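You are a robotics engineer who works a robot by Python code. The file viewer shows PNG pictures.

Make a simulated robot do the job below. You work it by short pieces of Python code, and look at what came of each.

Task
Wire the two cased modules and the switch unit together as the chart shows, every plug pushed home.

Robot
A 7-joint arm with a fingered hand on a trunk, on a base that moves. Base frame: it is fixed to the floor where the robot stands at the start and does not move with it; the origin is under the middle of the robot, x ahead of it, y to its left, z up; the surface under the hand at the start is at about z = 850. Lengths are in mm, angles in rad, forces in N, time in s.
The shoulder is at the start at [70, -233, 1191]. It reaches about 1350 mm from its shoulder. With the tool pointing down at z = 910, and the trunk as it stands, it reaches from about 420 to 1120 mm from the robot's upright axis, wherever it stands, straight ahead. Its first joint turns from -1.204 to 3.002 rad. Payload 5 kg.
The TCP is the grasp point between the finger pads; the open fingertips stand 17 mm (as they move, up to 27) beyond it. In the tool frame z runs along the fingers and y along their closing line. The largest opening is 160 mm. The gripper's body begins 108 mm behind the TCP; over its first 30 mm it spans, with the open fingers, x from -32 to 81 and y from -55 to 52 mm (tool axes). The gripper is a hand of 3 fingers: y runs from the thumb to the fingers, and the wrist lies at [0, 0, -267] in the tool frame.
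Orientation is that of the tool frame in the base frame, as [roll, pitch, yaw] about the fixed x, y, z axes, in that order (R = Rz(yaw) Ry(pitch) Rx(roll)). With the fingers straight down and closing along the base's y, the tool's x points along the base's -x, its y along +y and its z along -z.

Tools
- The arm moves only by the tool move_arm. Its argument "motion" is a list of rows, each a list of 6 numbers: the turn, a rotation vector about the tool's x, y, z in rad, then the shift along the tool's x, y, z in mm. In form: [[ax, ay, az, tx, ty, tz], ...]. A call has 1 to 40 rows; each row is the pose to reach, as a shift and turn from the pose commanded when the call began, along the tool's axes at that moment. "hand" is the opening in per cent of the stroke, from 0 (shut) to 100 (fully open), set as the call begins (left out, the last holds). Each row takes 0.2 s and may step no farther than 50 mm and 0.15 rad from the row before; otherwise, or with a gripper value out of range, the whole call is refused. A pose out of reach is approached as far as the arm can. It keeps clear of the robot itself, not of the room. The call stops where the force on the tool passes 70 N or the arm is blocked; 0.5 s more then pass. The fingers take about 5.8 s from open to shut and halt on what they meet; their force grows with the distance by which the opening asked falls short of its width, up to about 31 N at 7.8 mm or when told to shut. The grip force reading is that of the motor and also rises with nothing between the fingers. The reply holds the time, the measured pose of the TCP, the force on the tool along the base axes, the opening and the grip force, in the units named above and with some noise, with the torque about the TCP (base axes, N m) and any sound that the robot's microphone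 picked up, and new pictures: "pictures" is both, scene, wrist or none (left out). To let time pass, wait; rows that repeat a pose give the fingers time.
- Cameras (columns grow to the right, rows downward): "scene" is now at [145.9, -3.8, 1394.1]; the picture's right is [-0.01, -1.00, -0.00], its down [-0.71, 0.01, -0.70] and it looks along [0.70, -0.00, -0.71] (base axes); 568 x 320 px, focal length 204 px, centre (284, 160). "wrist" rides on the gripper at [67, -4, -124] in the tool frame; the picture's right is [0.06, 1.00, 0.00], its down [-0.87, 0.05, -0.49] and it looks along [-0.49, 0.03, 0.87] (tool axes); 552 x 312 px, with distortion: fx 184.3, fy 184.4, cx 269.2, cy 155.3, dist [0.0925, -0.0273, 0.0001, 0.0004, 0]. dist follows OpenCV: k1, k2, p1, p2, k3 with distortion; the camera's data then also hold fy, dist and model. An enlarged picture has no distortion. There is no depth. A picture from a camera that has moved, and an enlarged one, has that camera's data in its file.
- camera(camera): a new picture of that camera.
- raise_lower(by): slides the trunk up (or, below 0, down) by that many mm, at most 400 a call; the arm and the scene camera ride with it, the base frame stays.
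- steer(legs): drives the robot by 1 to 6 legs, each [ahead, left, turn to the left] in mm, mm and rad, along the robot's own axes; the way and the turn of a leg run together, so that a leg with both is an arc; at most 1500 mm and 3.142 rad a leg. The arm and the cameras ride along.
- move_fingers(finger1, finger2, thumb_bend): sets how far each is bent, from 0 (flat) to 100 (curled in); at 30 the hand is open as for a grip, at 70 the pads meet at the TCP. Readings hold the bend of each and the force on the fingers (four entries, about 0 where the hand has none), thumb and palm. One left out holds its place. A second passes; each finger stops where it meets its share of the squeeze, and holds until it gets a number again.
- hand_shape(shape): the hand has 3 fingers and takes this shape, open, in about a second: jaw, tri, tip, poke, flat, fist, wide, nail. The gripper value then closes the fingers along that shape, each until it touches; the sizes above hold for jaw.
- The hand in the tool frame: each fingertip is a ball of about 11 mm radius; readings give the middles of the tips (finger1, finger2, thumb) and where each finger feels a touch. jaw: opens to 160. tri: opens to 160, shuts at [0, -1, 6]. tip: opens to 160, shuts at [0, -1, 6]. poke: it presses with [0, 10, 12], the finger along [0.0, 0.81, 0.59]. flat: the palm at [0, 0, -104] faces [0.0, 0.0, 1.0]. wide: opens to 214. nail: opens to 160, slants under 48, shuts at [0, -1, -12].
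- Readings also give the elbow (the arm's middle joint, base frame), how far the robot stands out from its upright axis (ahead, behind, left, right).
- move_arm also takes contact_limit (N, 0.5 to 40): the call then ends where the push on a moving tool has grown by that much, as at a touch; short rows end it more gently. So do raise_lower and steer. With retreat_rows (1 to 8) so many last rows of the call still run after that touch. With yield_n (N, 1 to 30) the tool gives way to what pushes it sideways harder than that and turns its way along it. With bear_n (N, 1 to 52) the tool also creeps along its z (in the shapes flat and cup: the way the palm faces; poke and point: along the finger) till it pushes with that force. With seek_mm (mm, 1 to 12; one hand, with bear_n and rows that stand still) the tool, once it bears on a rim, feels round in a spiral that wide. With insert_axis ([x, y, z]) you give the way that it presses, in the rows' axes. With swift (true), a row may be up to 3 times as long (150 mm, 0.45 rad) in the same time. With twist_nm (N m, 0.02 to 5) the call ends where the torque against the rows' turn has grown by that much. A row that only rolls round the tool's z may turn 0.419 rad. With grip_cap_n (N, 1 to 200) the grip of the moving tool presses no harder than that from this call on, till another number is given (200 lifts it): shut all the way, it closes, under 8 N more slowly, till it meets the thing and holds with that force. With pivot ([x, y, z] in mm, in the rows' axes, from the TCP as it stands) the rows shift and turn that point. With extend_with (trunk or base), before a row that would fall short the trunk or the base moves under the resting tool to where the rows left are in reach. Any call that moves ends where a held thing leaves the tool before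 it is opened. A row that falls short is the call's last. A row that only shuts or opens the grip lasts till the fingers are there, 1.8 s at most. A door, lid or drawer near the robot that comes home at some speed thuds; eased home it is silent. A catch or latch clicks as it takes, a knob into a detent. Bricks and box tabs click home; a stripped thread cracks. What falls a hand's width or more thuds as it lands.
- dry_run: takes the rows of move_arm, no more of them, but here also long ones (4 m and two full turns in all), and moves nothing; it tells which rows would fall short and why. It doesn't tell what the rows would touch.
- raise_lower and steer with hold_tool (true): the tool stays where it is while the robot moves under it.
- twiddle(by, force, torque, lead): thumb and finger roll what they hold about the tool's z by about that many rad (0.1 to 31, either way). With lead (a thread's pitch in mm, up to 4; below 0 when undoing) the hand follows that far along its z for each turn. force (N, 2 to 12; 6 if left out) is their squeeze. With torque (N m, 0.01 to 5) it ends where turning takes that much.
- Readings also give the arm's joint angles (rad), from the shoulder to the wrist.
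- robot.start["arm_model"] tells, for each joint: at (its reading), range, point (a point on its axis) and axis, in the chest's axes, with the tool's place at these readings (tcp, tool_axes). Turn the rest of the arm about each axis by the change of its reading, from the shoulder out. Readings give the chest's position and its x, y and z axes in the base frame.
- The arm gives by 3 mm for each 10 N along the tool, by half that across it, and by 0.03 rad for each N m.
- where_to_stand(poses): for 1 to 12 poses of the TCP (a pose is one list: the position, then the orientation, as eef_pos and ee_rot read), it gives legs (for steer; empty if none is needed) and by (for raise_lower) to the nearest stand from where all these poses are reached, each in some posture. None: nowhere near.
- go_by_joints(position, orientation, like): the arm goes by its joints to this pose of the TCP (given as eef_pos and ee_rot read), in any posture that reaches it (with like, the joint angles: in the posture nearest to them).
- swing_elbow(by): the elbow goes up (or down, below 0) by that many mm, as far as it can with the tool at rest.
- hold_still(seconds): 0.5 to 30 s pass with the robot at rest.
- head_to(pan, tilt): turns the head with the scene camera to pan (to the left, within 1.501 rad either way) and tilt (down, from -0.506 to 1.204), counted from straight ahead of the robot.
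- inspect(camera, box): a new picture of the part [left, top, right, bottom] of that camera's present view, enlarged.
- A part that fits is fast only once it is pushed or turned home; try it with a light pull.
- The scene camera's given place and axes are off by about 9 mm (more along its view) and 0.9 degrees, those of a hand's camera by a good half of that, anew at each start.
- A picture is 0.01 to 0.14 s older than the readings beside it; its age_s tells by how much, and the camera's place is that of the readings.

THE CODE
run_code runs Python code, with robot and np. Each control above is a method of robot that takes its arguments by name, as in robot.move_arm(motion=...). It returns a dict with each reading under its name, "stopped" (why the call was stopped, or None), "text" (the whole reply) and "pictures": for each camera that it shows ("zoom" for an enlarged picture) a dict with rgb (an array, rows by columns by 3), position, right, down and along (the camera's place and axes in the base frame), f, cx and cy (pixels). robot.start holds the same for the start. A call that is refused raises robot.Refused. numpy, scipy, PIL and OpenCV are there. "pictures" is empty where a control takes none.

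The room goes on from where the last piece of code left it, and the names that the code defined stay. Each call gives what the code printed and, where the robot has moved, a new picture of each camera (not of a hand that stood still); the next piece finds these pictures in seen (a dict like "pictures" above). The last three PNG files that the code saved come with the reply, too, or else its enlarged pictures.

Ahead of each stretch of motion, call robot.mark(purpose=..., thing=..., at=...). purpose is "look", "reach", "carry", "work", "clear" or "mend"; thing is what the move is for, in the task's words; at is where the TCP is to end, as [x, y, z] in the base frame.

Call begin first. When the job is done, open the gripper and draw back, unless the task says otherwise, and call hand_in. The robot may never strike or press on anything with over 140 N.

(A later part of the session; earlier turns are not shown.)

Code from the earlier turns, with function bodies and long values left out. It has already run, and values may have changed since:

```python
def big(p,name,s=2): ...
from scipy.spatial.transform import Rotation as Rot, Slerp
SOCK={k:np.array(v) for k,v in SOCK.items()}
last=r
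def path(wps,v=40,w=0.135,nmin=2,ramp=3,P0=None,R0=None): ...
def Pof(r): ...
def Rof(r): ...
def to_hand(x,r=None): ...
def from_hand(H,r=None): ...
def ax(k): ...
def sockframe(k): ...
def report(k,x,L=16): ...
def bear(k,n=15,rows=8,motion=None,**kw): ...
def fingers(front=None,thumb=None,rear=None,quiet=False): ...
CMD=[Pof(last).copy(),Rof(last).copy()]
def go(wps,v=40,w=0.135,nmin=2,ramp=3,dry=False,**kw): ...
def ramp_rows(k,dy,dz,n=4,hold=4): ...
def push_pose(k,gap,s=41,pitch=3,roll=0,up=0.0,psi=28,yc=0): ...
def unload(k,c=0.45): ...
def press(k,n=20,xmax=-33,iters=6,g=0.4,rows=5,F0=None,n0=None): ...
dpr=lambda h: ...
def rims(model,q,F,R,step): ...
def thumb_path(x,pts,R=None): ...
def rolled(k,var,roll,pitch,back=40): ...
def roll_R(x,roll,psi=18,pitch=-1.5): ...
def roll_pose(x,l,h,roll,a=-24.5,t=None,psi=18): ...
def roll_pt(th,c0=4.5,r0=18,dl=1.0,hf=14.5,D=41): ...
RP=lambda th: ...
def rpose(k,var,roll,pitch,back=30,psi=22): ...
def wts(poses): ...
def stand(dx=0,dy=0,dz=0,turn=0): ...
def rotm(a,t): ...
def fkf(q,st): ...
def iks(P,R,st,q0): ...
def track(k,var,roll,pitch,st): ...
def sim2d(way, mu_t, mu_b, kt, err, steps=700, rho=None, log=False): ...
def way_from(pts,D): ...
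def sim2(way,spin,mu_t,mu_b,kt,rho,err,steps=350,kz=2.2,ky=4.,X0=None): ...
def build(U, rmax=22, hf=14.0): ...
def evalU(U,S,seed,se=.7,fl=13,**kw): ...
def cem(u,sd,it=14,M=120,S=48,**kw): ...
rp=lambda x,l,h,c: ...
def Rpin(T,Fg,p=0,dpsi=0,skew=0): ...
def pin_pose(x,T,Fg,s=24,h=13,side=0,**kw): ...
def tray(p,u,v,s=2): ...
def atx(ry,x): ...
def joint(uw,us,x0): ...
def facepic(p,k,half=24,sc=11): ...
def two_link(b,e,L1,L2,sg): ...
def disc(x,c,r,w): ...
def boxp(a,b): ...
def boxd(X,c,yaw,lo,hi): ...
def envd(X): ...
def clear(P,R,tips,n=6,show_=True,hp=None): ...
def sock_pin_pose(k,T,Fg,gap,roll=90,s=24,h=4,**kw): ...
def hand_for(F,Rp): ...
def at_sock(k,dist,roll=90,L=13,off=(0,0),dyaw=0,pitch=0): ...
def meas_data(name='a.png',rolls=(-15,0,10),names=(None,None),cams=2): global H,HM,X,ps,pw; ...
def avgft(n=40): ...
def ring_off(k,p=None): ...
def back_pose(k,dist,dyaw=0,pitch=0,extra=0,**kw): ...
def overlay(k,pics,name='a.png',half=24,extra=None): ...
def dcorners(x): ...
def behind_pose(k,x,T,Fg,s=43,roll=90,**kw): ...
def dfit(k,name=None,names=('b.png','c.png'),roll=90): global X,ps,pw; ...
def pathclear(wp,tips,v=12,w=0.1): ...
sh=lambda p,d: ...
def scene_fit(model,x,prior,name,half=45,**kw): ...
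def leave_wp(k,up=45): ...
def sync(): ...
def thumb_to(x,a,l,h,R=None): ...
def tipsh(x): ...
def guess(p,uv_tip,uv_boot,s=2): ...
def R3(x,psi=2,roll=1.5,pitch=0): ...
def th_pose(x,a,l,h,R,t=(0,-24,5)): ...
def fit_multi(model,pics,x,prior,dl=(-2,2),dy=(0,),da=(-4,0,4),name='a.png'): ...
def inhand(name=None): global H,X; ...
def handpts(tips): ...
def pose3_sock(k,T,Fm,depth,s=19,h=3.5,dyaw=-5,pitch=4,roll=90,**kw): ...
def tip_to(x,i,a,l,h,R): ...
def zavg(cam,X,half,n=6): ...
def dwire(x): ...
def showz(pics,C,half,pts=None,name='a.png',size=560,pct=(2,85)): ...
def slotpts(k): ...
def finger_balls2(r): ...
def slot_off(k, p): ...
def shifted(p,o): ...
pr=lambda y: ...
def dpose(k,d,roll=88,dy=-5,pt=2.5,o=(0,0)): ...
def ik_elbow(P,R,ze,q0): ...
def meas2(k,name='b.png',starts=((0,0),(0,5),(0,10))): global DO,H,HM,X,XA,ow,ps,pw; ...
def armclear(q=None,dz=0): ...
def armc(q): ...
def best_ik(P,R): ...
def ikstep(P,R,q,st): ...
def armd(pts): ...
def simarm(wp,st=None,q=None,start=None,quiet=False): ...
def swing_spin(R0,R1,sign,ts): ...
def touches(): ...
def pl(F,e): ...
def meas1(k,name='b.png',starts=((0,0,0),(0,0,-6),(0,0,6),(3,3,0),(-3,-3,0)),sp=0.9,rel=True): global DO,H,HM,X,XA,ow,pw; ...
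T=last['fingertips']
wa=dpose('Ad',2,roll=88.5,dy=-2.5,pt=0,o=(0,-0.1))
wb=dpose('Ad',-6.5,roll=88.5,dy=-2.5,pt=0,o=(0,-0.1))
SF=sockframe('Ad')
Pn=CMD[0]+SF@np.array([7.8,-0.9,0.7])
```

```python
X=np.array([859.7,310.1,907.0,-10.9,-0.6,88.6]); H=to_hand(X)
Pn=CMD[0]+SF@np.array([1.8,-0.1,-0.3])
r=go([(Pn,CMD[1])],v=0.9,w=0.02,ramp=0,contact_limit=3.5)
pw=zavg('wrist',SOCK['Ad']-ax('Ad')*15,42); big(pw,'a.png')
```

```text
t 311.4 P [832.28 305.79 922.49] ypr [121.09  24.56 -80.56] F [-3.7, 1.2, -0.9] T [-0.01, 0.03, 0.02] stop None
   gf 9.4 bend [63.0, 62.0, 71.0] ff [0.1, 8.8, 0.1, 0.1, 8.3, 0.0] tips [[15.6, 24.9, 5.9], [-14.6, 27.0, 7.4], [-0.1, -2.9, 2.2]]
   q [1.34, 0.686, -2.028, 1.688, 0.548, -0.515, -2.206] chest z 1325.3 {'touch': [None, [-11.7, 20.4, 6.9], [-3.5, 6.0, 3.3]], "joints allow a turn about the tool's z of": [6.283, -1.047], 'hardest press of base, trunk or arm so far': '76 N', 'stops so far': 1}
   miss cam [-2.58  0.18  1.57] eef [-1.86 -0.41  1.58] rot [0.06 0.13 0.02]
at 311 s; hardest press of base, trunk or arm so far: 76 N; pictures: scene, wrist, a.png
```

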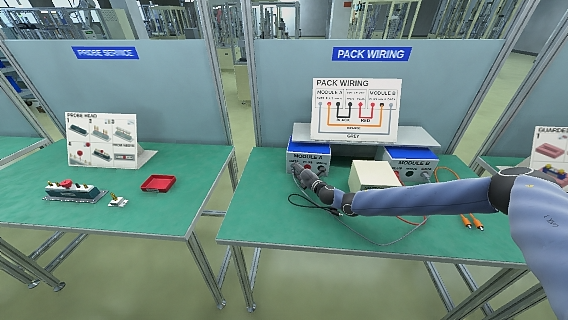

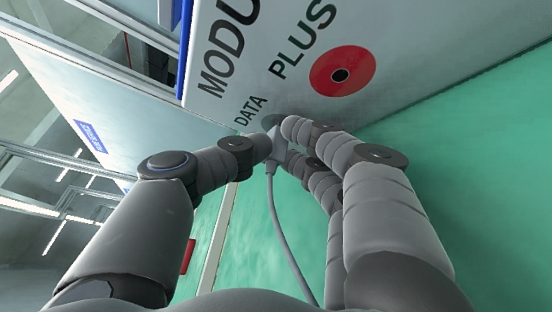

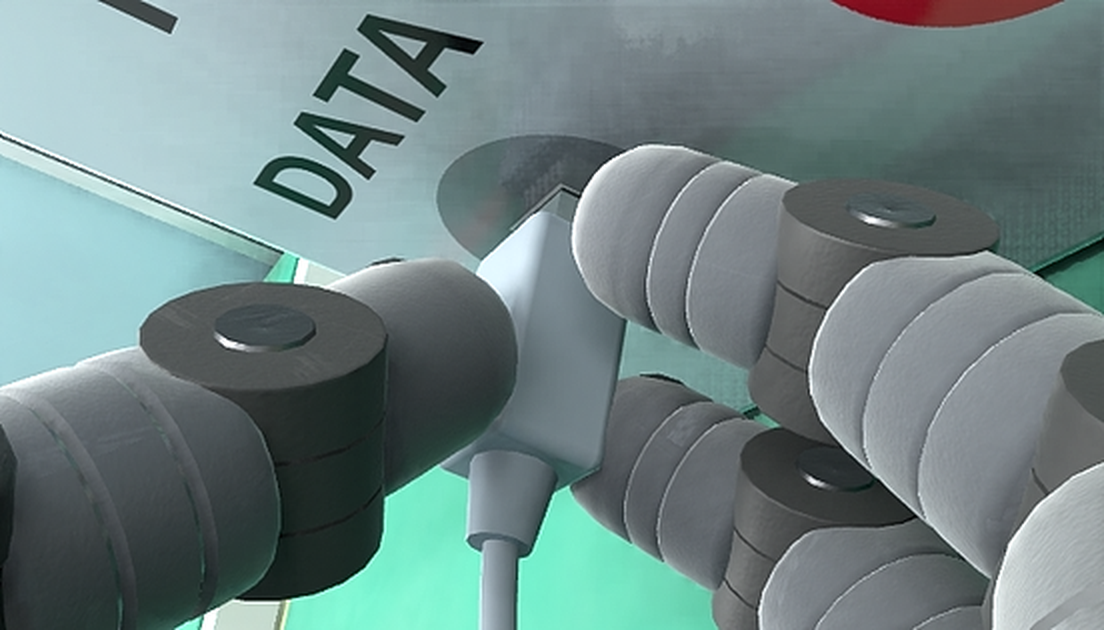

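```python
Pn=CMD[0]+SF@np.array([1.6,0.1,-0.2])
r=go([(Pn,CMD[1])],v=0.8,w=0.02,ramp=0,contact_limit=3)
pw=zavg('wrist',SOCK['Ad']-ax('Ad')*15,42); big(pw,'a.png')
X=from_hand(H); ow=slot_off('Ad',pw); report('Ad',np.r_[X[:3]-ow,X[3:]],13)
```

```text
t 312.3 P [832.87 305.75 920.33] ypr [121.27  24.57 -80.48] F [-6.3, 0.2, -0.7] T [-0.01, 0.13, 0.01] stop None
   gf 9.6 bend [63.0, 62.0, 71.0] ff [0.0, 9.4, 0.0, 0.1, 8.9, 0.1] tips [[15.6, 24.9, 5.9], [-14.6, 27.0, 7.4], [0.2, -2.2, 3.0]]
   q [1.34, 0.684, -2.026, 1.684, 0.546, -0.511, -2.204] chest z 1325.2 {'touch': [None, [-12.0, 19.5, 6.6], [-4.1, 5.9, 2.5]], "joints allow a turn about the tool's z of": [6.283, -1.047], 'hardest press of base, trunk or arm so far': '76 N', 'stops so far': 1}
   miss cam [-3.59  0.27 -0.39] eef [-3.16  0.22  0.38] rot [0.01 0.18 0.16]
  socket seen off by [-0.61 -0.04 -0.79] wrist q 0.87 n 39
  tip [ 8.27 -1.42  0.3 ] face [-4.71 -0.85  0.45] dyaw -2.5 pitch -0.7 roll 88.6
at 312 s; hardest press of base, trunk or arm so far: 76 N; pictures: scene, wrist, a.png
```

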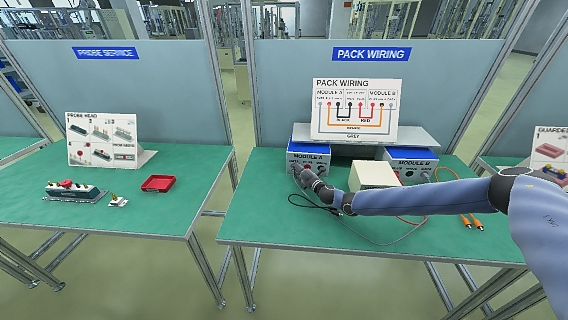

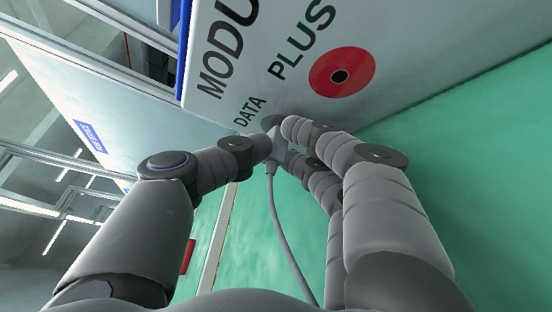

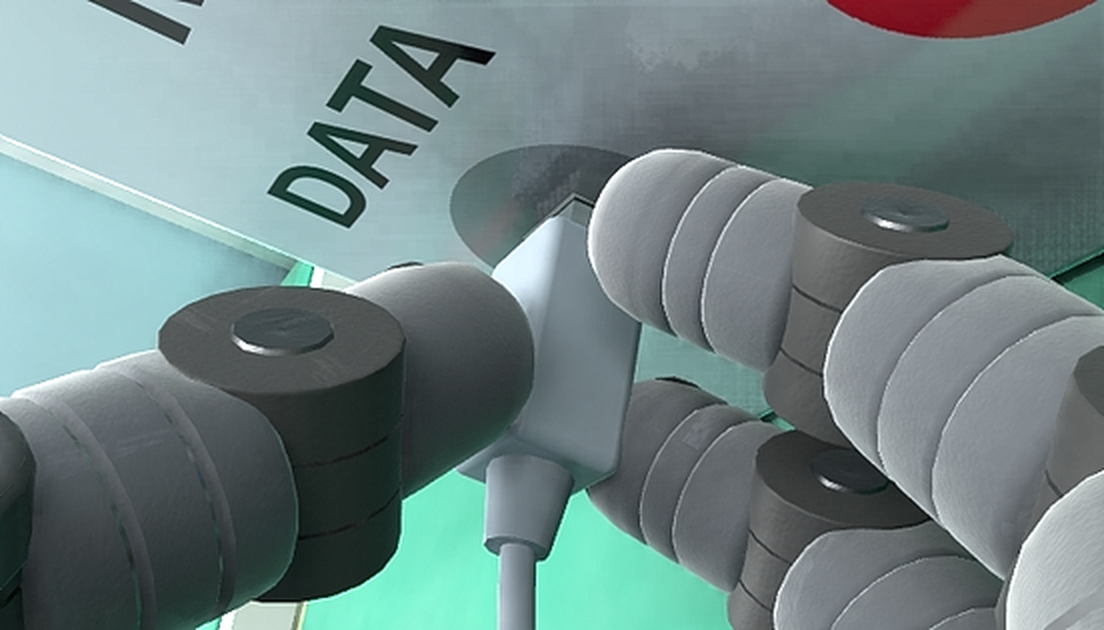

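```python
def plugd(k,gap,Xp,data=True):
    S_=sockframe(k); L=(Xp-SOCK[k])@S_
    if data:
        c=np.array([-gap-16,0,0]); h=np.array([16,9.1,7.85]); d=np.abs(L-c)-h; db=np.linalg.norm(np.maximum(d,0),axis=1)+np.minimum(d.max(1),0)
    else:
        d=np.c_[np.abs(L[:,0]+gap+16)-16,np.hypot(L[:,1],L[:,2])-9.3]; db=np.linalg.norm(np.maximum(d,0),axis=1)+np.minimum(d.max(1),0)
    t=np.linspace(0,1,30); cab=np.c_[-gap-32-t*130,-25*t**2,-52*(3*t**2-2*t**3)]; rr=np.where(t*130<12,5.5,3)
    dc=(np.linalg.norm(L[:,None]-cab[None],axis=2)-rr).min(1)
    return db,dc
def plugclear(k,gap,wp,tips,data=True,v=6,w=0.05,P0=None,R0=None):
    hp=handpts(tips); out=[]
    for P,R in path(wp,v,w,2,1,P0=CMD[0] if P0 is None else P0,R0=CMD[1] if R0 is None else R0):
        res=[]
        for n,pts in hp.items():
            a,b=plugd(k,gap,P+pts@R.T,data); res+=[(round(float(a.min()),1),n,'plug'),(round(float(b.min()),1),n,'cable')]
        out.append(min(res))
    print('   ',out[::max(1,len(out)//12)],'min',min(out)); return out
TO=[[15,33,6],[-15,33,6],[0,-28,6]]
P0,R0=Pof(last).copy(),Rof(last).copy()
PP=push_pose('Ad',5.3,s=45,pitch=12,yc=-1)
clear(*PP,TO); clear(*push_pose('Ad',0,s=38,pitch=12,yc=-1),[[15,11,6],[-15,35,6],[0,-12,5]])
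sl=Slerp([0,1],Rot.from_matrix([R0,PP[1]]))
piv=np.array([0,8,5.])
def at_piv(L,R): return SOCK['Ad']+SF@np.array(L,float)-R@piv,R
print(SF.T@(P0+R0@piv-SOCK['Ad']),SF.T@(PP[0]+PP[1]@piv-SOCK['Ad']))
wp=[(P0+SF@np.array([-12,-3,0]),R0),at_piv([-52,-8,3],sl(0.2).as_matrix()),at_piv([-58,-5,2],sl(0.6).as_matrix()),PP]
sv=[CMD[0].copy(),CMD[1].copy()]; sync()
plugclear('Ad',5.3,wp,TO); pathclear(wp,TO); q=simarm(wp); go(wp,dry=True); CMD[:]=sv
```

```text
[(27.5, 'thj1', 'A'), (29.2, 'thj2', 'A'), (30.7, 'thprox', 'A'), (33.2, 'f2nail', 'bench'), (33.5, 'thtip', 'A'), (35.3, 'thnail', 'A')]
    [(17.9, 'thj2', 'A'), (20.2, 'thprox', 'A'), (20.7, 'thj1', 'A'), (24.4, 'cam', 'shelf'), (27.1, 'f1tip', 'A'), (27.6, 'f1nail', 'A')]
[-26.95  -8.83   7.38] [-60.97  -4.43  -1.96]
    [(3.7, 'f2tip', 'plug'), (7.1, 'f2tip', 'plug'), (10.0, 'f2tip', 'cable'), (8.5, 'f2tip', 'cable'), (6.7, 'f2tip', 'cable'), (5.5, 'f2tip', 'cable'), (4.1, 'f2tip', 'cable'), (2.9, 'f2tip', 'cable'), (1.9, 'f2tip', 'cable'), (1.6, 'f2tip', 'cable'), (2.6, 'f2tip', 'cable'), (3.6, 'f2tip', 'cable'), (3.9, 'f2tip', 'cable'), (4.8, 'f2tip', 'cable')] min (1.5, 'f2tip', 'cable')
   min clearance (0.5, 'f2j2', 'bench') at 0 of 15 end (27.5, 'thj1', 'A')
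    sim q [ 1.68  0.27 -1.93  1.27 -1.2   0.   -1.49] worst (45, 'fore', 'S') end (147, 'link', 'shelf') margin (0.27, 5) err 0.0 elbow [ 467.   18. 1372.] j5 [ 734.  331. 1262.]
13 every row is in reach
at 312 s; hardest press of base, trunk or arm so far: 76 N; pictures: scene, wrist
```

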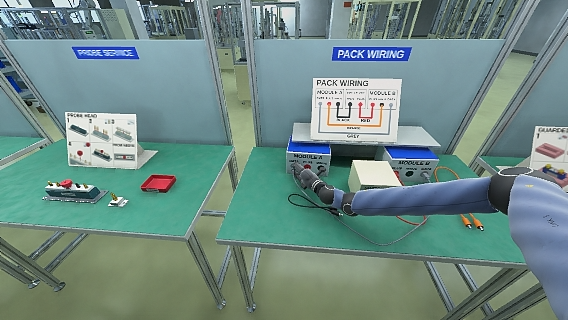

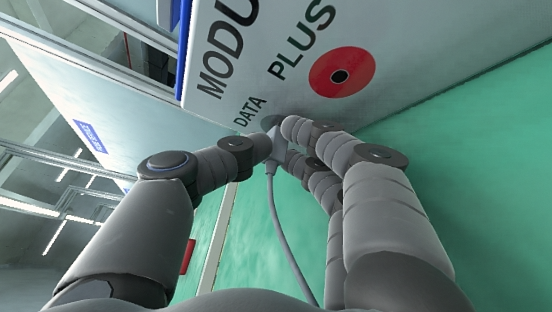

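```python
robot.mark(purpose='reach',thing='rear of the grey data plug',at=[float(v) for v in PP[0]])
unload('Ad',0.4)
r=fingers(front=60,rear=60,thumb=62)
sync(); P0,R0=CMD[0].copy(),CMD[1].copy(); TO=last['fingertips']
wp=[(P0+SF@np.array([-9,-4,0]),R0),at_piv([-52,-11,3],sl(0.2).as_matrix()),at_piv([-58,-9,2],sl(0.6).as_matrix()),PP]
plugclear('Ad',5.3,wp,TO); pathclear(wp,TO)
pw=zavg('wrist',SOCK['Ad']-ax('Ad')*15,42); big(pw,'a.png')
```

```text
unloaded [-3.4, 0.1, -0.9]
t 314.1 P [832.32 304.62 922.03] ypr [120.94  24.67 -80.58] F [-5.2, 0.1, 0.2] T [-0.04, 0.07, -0.14] stop None
   gf 2.7 bend [60.0, 60.0, 65.0] ff [5.2, 0.6, 0.0, 0.0, 0.1, 0.1] tips [[15.8, 30.4, 7.1], [-15.3, 29.1, 8.5], [-0.2, -19.4, 4.5]]
   q [1.339, 0.686, -2.026, 1.688, 0.55, -0.518, -2.208] chest z 1325.2 {'mean force': [-2.9, 0.32, 0.04], 'touch': [[21.2, 30.1, 19.3], [-11.1, 21.8, 6.8], None], 'hardest press of base, trunk or arm so far': '76 N', 'stops so far': 1}
    [(-1.0, 'f2tip', 'plug'), (2.6, 'f2tip', 'plug'), (7.7, 'f2tip', 'cable'), (6.8, 'f2tip', 'cable'), (5.9, 'f2tip', 'cable'), (4.9, 'f2tip', 'cable'), (4.3, 'f2tip', 'cable'), (3.7, 'f2tip', 'cable'), (2.9, 'f2tip', 'cable'), (2.1, 'f2tip', 'cable'), (1.6, 'f2tip', 'cable'), (1.7, 'f2tip', 'cable'), (2.3, 'f2tip', 'cable'), (1.7, 'f2tip', 'cable')] min (-1.0, 'f2tip', 'plug')
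   min clearance (6.8, 'f1nail', 'A') at 0 of 15 end (29.3, 'thj2', 'A')
at 314 s; hardest press of base, trunk or arm so far: 76 N; pictures: scene, wrist, a.png
```

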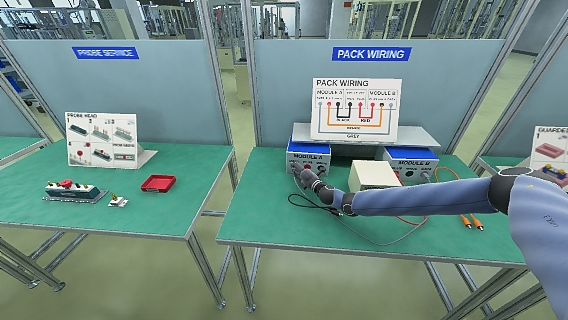

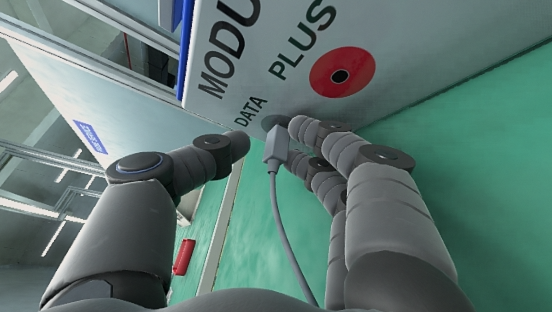

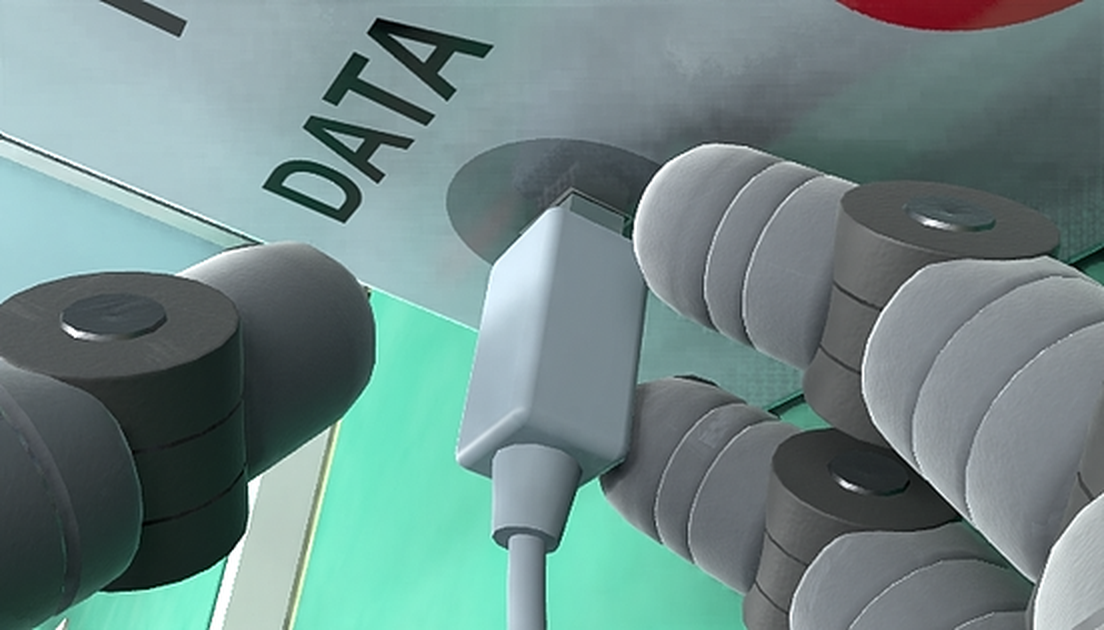

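```python
PP=push_pose('Ad',5.3,s=45,pitch=12,yc=-1)
wp=[(P0+SF@np.array([-6,-5,-0.8]),R0),at_piv([-48,-16,4],sl(0.15).as_matrix()),at_piv([-58,-12,3],sl(0.6).as_matrix()),PP]
plugclear('Ad',5.3,wp,TO); pathclear(wp,TO)
r=go(wp,v=7,w=0.075)
FF=0
dfit('Ad',name='a.png')
```

```text
[(-0.7, 'f2tip', 'plug'), (3.9, 'f2tip', 'plug'), (10.3, 'f2tip', 'cable'), (9.8, 'f2tip', 'cable'), (9.0, 'f2tip', 'cable'), (8.1, 'f2tip', 'cable'), (6.9, 'f2tip', 'cable'), (4.9, 'thnail', 'plug'), (2.7, 'thnail', 'plug'), (3.3, 'thnail', 'plug'), (2.9, 'thtip', 'cable'), (2.3, 'thtip', 'cable'), (3.1, 'thtip', 'cable'), (1.9, 'f2tip', 'cable')] min (-0.7, 'f2tip', 'plug')
   min clearance (6.0, 'f1nail', 'A') at 0 of 14 end (29.3, 'thj2', 'A')
t 318.6 P [810.53 321.7  907.69] ypr [143.45  10.93  -6.07] F [0.5, -0.7, -0.2] T [0.01, -0.05, 0.03] stop None
   gf 0.1 bend [60.0, 60.0, 62.0] ff [0.1, 0.1, 0.1, 0.0, 0.0, 0.0] tips [[15.1, 31.0, 5.4], [-14.6, 31.2, 6.2], [0.3, -28.4, 5.4]]
   q [1.689, 0.278, -1.937, 1.299, -1.19, -0.007, -1.478] chest z 1326.8 {"joints allow a turn about the tool's z of": [4.538, -1.745], 'hardest press of base, trunk or arm so far': '76 N', 'stops so far': 1}
   miss cam [ 2.12  1.35 -1.04] eef [ 2.09 -0.25  0.76] rot [ 0.08 -0.5   0.26]
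plug F [860.23 310.62 904.01] ypr [-4.99 -1.62 91.25] sd [0.15 0.11 0.54 0.31 1.23 0.55] shift [ 0.51 -0.86] cost 10.5
  tip [ 7.31  1.14 -1.39] face [-5.66  0.41 -1.02] dyaw 3.2 pitch -1.6 roll 91.3
  tips [array([-56.3, -30.2,  -3. ]), array([-81.9, -16.5,  -9.4]), array([-42.1,  29.3,   0.4])] rear [-37.6  -1.4  -0.1] F [ 0.59 -0.62 -0.2 ]
at 319 s; hardest press of base, trunk or arm so far: 76 N; pictures: scene, wrist, b.png, c.png, a.png
```

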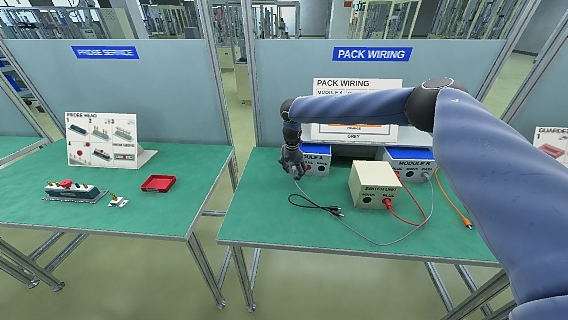

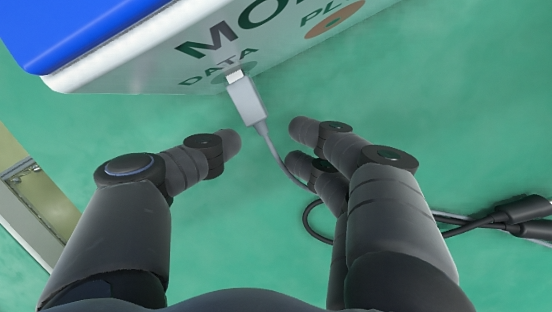

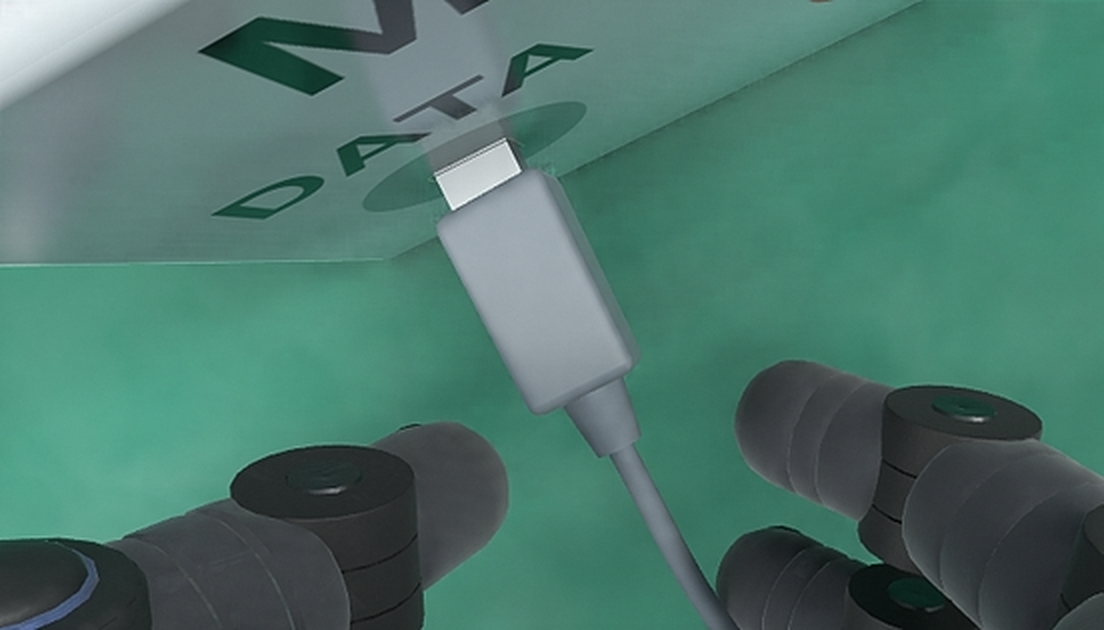

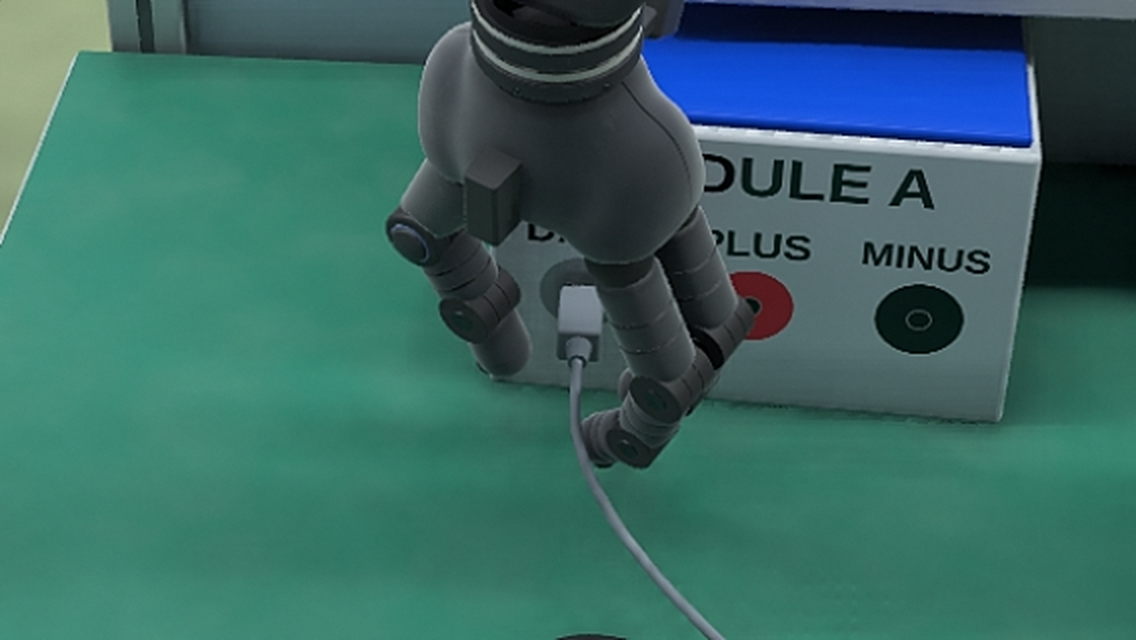

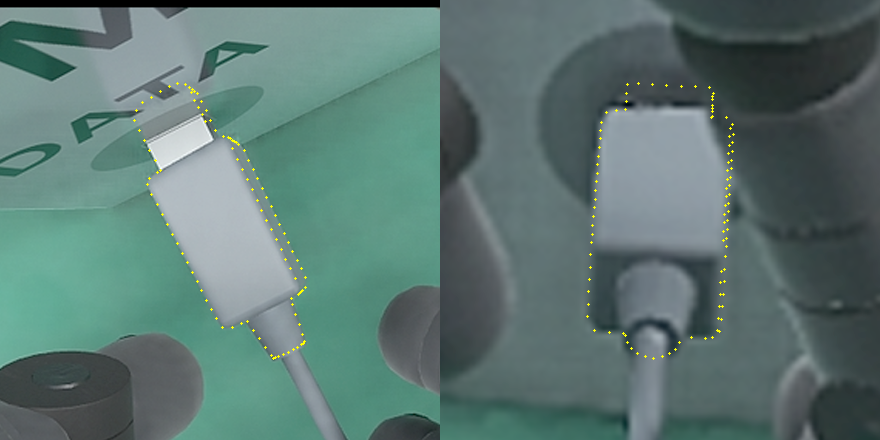

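```python
robot.mark(purpose='work',thing='grey data plug into module A',at=[float(v) for v in Pof(last)+ax('Ad')*12])
r=fingers(front=70.5,thumb=70.2,rear=58)
dfit('Ad',name=None,names=('b.png',None))
```

```text
t 319.9 P [809.97 321.37 908.18] ypr [143.43  10.96  -6.07] F [-1.5, -0.4, 0.0] T [0.01, 0.01, 0.01] stop None
   gf 1.5 bend [70.0, 57.0, 70.0] ff [2.6, 0.0, 0.1, 0.0, 1.0, 0.0] tips [[14.8, 10.5, 7.8], [-14.8, 37.1, 6.3], [0.3, -13.0, 4.2]]
   q [1.688, 0.276, -1.937, 1.297, -1.192, -0.007, -1.477] chest z 1326.8 {'mean force': [-0.24, -0.18, -0.29], 'touch': [[14.0, 2.4, 5.7], None, [6.4, -5.4, 4.0]], 'hardest press of base, trunk or arm so far': '76 N', 'stops so far': 1}
plug F [860.28 310.5  904.36] ypr [-9.58 -0.77 90.62] sd [0.12 0.12 0.52 0.38 1.43 0.61] shift [-0.46 -0.26] cost 5.0
  tip [ 7.4  -0.01 -0.84] face [-5.6   0.29 -0.66] dyaw -1.4 pitch -0.8 roll 90.6
  tips [array([-47.2, -12.3,  -2.7]), array([-85.2, -22. ,  -9.7]), array([-49.9,  15.2,   0.5])] rear [-37.6   1.1  -0.2] F [-0.21 -0.21 -0.29]
  touch [array([-44.7,  -4.8,  -0. ]), None, array([-48.1,   5.7,   1. ])]
at 320 s; hardest press of base, trunk or arm so far: 76 N; pictures: scene, wrist, b.png
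```

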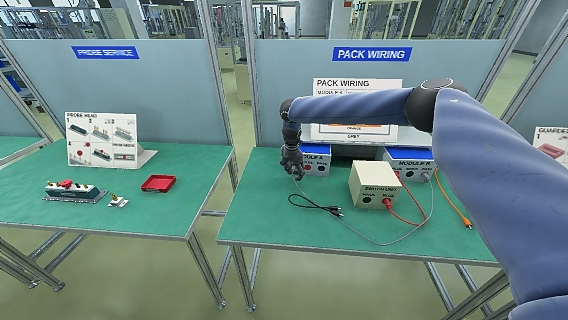

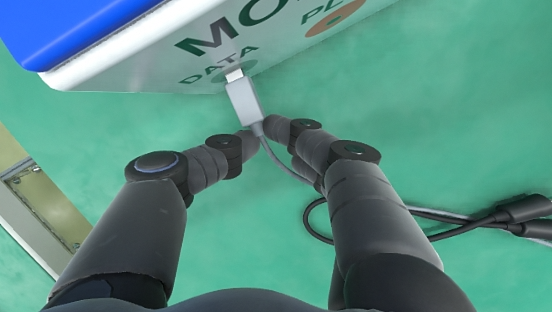

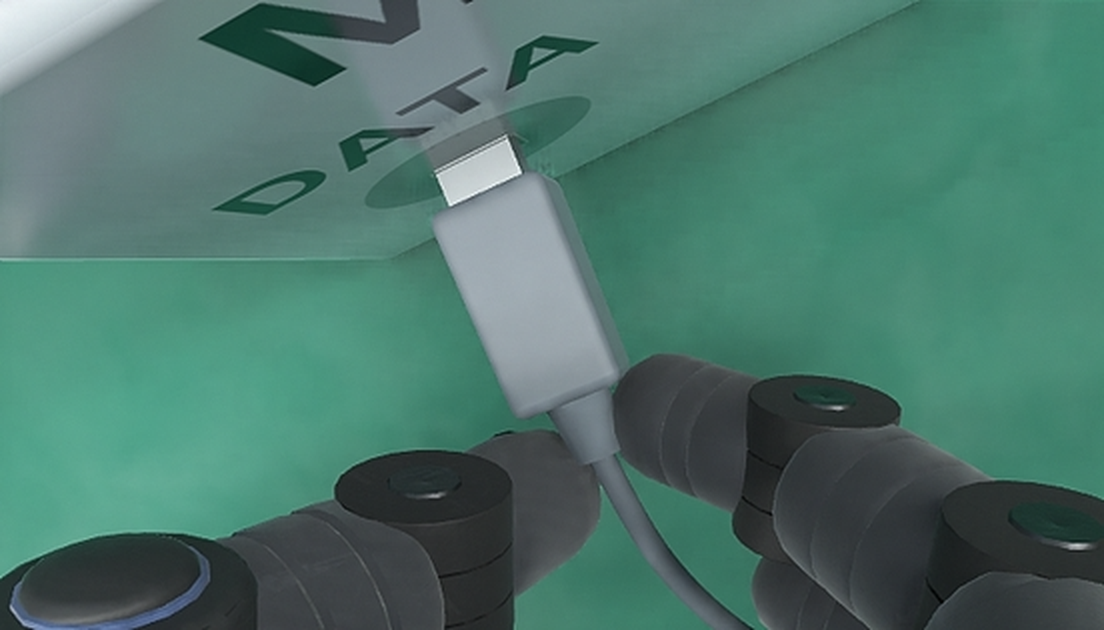

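```python
ok=press('Ad',20,xmax=-36,iters=2,F0=(0,-2.5,1.5))
dfit('Ad',name=None,names=('b.png','c.png')); print(ok)
```

```text
0 321.4 d [-1.   0.6] F [-8.93 -2.09  0.47] pinch [-40.26   1.25  -3.  ] D 34.0 gf 7.6 None None
1 322.7 d [-0.84  0.19] F [-16.43   5.04  -0.54] pinch [-39.29  -3.66  -2.43] D 33.7 gf 13.6 None None
plug F [862.08 309.76 904.57] ypr [-3.29  1.07 90.19] sd [0.16 0.14 0.67 0.32 1.14 0.74] shift [ 0.53 -0.11] cost 9.8
  tip [ 9.24  0.94 -0.21] face [-3.71 -0.18 -0.45] dyaw 4.9 pitch 1.1 roll 90.2
  tips [array([-39. , -19.7,  -3.1]), array([-71.7, -19.2,  -8.7]), array([-39.2,  13.7,   0.5])] rear [-35.6  -2.9  -1.1] F [-14.46   4.74  -0.16]
  touch [array([-34.1, -12.6,  -3.8]), None, array([-36.3,   5.2,   1. ])]
False
at 323 s; hardest press of base, trunk or arm so far: 76 N; pictures: scene, wrist, b.png, c.png
```

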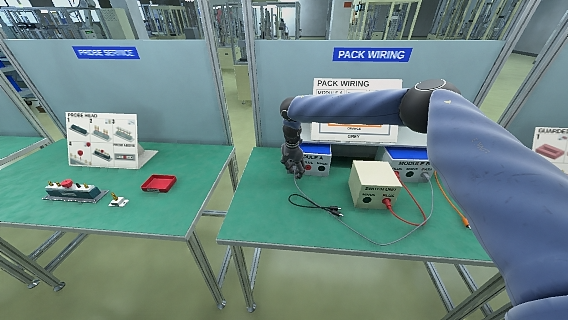

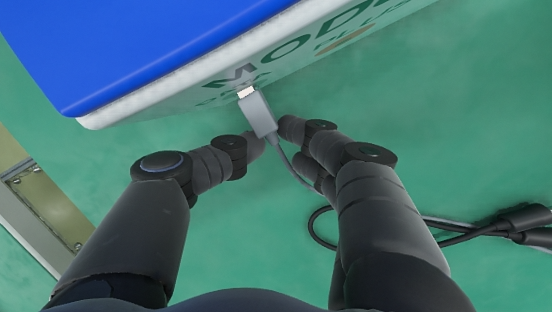

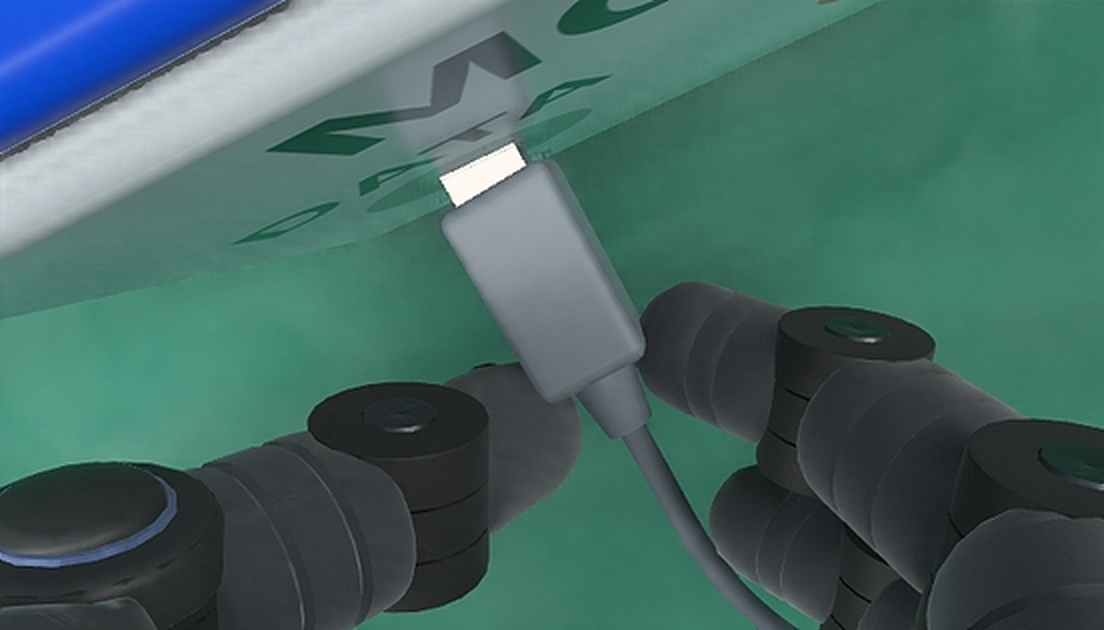

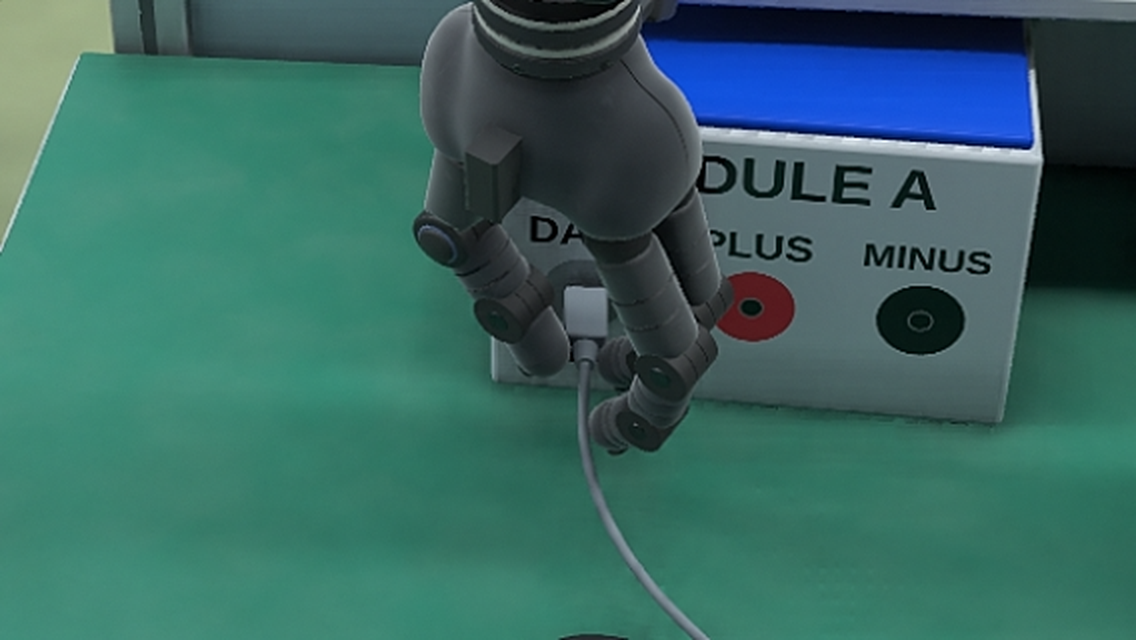

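```python
r=bear('Ad',19,motion=ramp_rows('Ad',3.2,0.5,n=3,hold=3)); print(r.get('heard')); sync()
dfit('Ad',name=None,names=('b.png','c.png'))
```

```text
t 324.0 P [824.81 322.53 906.95] ypr [143.27  10.35  -5.57] F [-17.2, 5.6, 0.8] T [-0.09, 0.1, -0.2] stop None
   gf 11.6 bend [64.0, 57.0, 71.0] ff [11.7, 0.0, 0.0, 0.1, 12.1, 0.1] tips [[14.8, 22.1, 7.5], [-14.8, 37.1, 6.3], [-0.3, -7.8, 4.0]]
   q [1.682, 0.251, -1.941, 1.229, -1.196, 0.024, -1.511] chest z 1327.8 {'mean force': [-18.15, 4.92, -0.02], 'touch': [[15.0, 14.8, 9.5], None, [6.7, -1.1, 3.7]], "joints allow a turn about the tool's z of": [4.712, -1.745], 'hardest press of base, trunk or arm so far': '76 N', 'stops so far': 1}
   moved [ 0.85  0.44 -1.8 ]
None
plug F [862.57 309.05 903.84] ypr [-3.48  1.08 91.15] sd [0.16 0.14 0.66 0.32 1.21 0.69] shift [-0.41 -0.49] cost 6.7
  tip [ 9.83  0.27 -0.94] face [-3.13 -0.81 -1.18] dyaw 4.7 pitch 1.1 roll 91.2
  tips [array([-38.3, -19.3,  -4.9]), array([-71. , -18.7, -10.4]), array([-38.3,  14.2,  -1.3])] rear [-35.   -3.5  -1.8] F [-18.67   2.28  -0.02]
  touch [array([-34.3, -13. ,  -6.1]), None, array([-35.4,   5. ,  -0.4])]
at 324 s; hardest press of base, trunk or arm so far: 76 N; pictures: scene, wrist, b.png, c.png
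```

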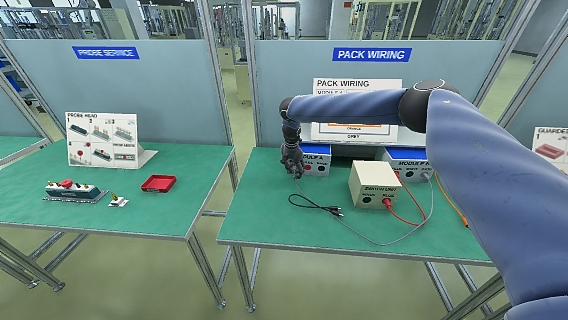

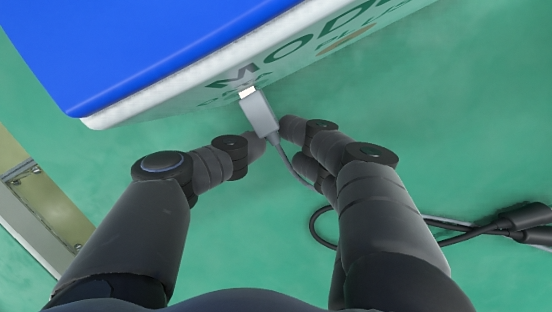

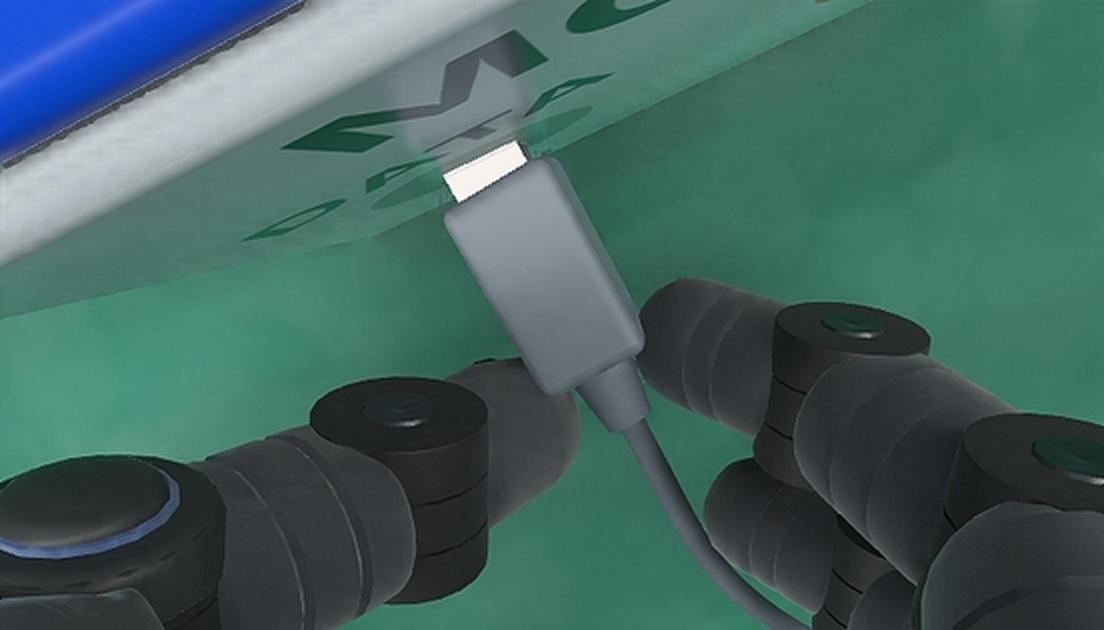

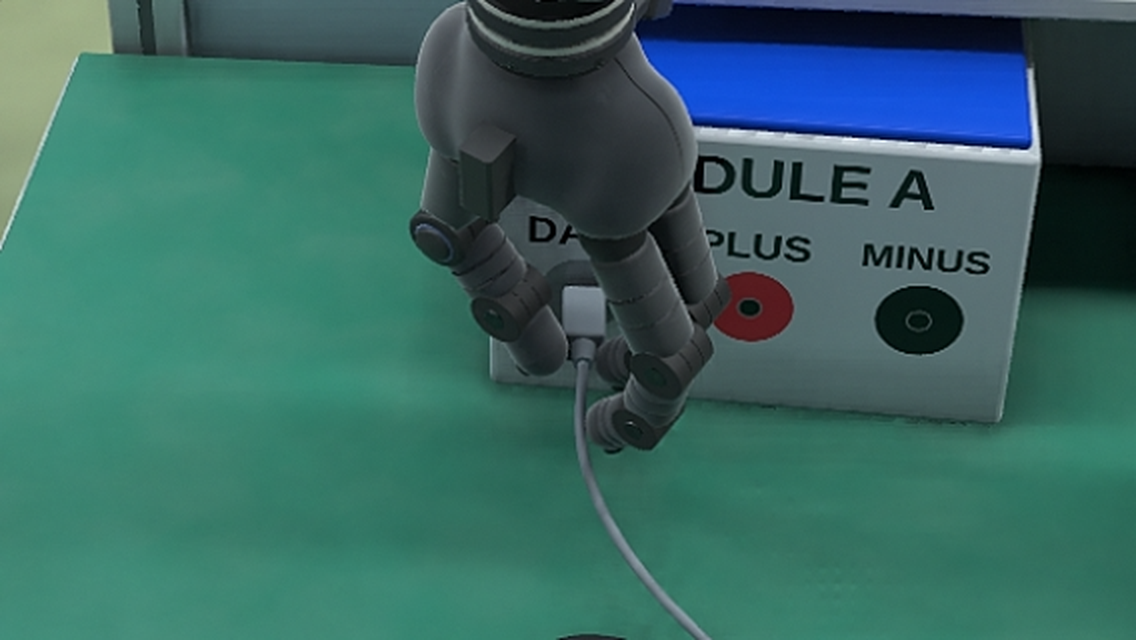

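```python
r=bear('Ad',18.5,motion=ramp_rows('Ad',3.2,0.6,n=4,hold=3)); print(r.get('heard')); sync()
dfit('Ad',name=None,names=('b.png',None))
```

```text
t 325.7 P [828.79 324.65 909.01] ypr [143.28  10.41  -5.63] F [-13.8, 1.1, 0.2] T [-0.01, 0.1, -0.22] stop None
   gf 10.3 bend [63.0, 57.0, 71.0] ff [12.1, 0.1, 0.1, 0.0, 7.7, 0.0] tips [[14.8, 23.4, 8.5], [-14.8, 37.1, 6.3], [0.3, -7.5, 2.8]]
   q [1.682, 0.244, -1.941, 1.216, -1.197, 0.028, -1.517] chest z 1327.4 {'mean force': [-12.84, 1.08, -0.13], 'touch': [[15.4, 16.0, 9.1], None, [7.4, -0.2, 2.9]], "joints allow a turn about the tool's z of": [4.712, -1.745], 'heard': 'snap', 'hardest press of base, trunk or arm so far': '76 N', 'stops so far': 1}
   moved [3.64 2.66 2.06]
snap
plug F [866.08 309.67 904.39] ypr [-4.75  0.15 92.26] sd [0.16 0.13 0.65 0.35 1.3  0.67] shift [ 0.31 -0.04] cost 6.1
  tip [13.24  1.09 -0.6 ] face [ 0.27  0.3  -0.63] dyaw 3.5 pitch 0.2 roll 92.3
  tips [array([-35. , -17.8,  -3.9]), array([-67.3, -16. ,  -8.4]), array([-34.5,  16.3,   2. ])] rear [-31.7  -1.6  -0.7] F [-12.86  -0.77  -0.13]
  touch [array([-31. , -11.6,  -3.7]), None, array([-31.7,   6.5,   2.5])]
at 326 s; hardest press of base, trunk or arm so far: 76 N; pictures: scene, wrist, b.png
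```

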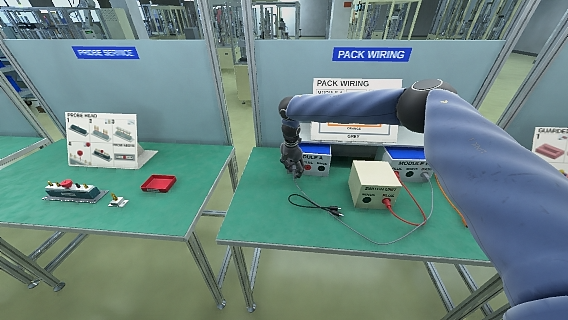

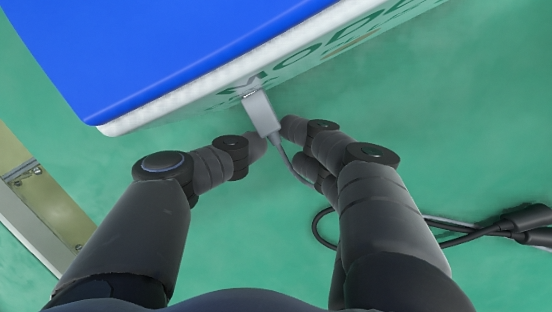

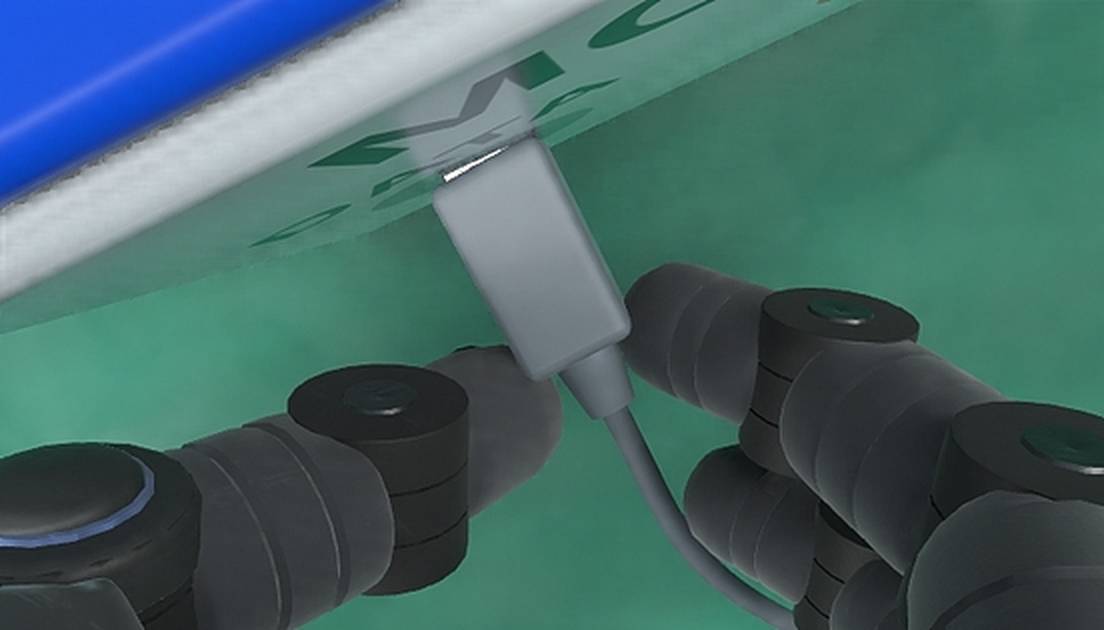

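```python
r=bear('Ad',16,motion=ramp_rows('Ad',1.9,0.0,n=2,hold=2)); print(r.get('heard')); sync()
dfit('Ad',name=None,names=('a.png',None))
pk=zavg('scene',np.array([620,190,860.]),110,n=3); big(pk,'b.png')
pk2=zavg('scene',np.array([600,140,860.]),50,n=3); big(pk2,'c.png'); print(pk2['rgb'].shape)
```

```text
t 326.9 P [829.89 326.3  909.13] ypr [143.25  10.4   -5.64] F [-15.0, 0.5, 0.2] T [-0.08, 0.1, -0.24] stop None
   gf 10.1 bend [63.0, 57.0, 71.0] ff [12.0, 0.0, 0.1, 0.1, 8.6, 0.0] tips [[15.3, 23.8, 8.1], [-14.8, 37.1, 6.3], [0.1, -5.6, 2.5]]
   q [1.681, 0.237, -1.941, 1.206, -1.197, 0.03, -1.518] chest z 1327.3 {'mean force': [-14.03, 0.2, 0.28], 'touch': [[14.1, 17.1, 9.3], None, [6.3, 0.5, 4.5]], "joints allow a turn about the tool's z of": [4.712, -1.745], 'hardest press of base, trunk or arm so far': '76 N', 'stops so far': 1}
   moved [0.86 1.79 0.11]
None
plug F [864.09 309.85 905.35] ypr [-6.12 -4.22 95.14] sd [0.18 0.19 0.71 0.36 1.25 1.19] shift [-0.09  0.43] cost 7.6
  tip [11.23  0.67 -0.63] face [-1.73  0.2   0.33] dyaw 2.1 pitch -4.2 roll 95.1
  tips [array([-34. , -16.6,  -3.4]), array([-66.5, -14.2,  -8.3]), array([-34.8,  16.5,   2.2])] rear [-33.6  -1.    2.7] F [-13.91  -1.81   0.28]
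  touch [array([-31.7, -10.1,  -4.1]), None, array([-31.8,   8.2,   0.8])]
(320, 568, 3)
at 327 s; hardest press of base, trunk or arm so far: 76 N; pictures: scene, wrist, a.png, b.png, c.png
```

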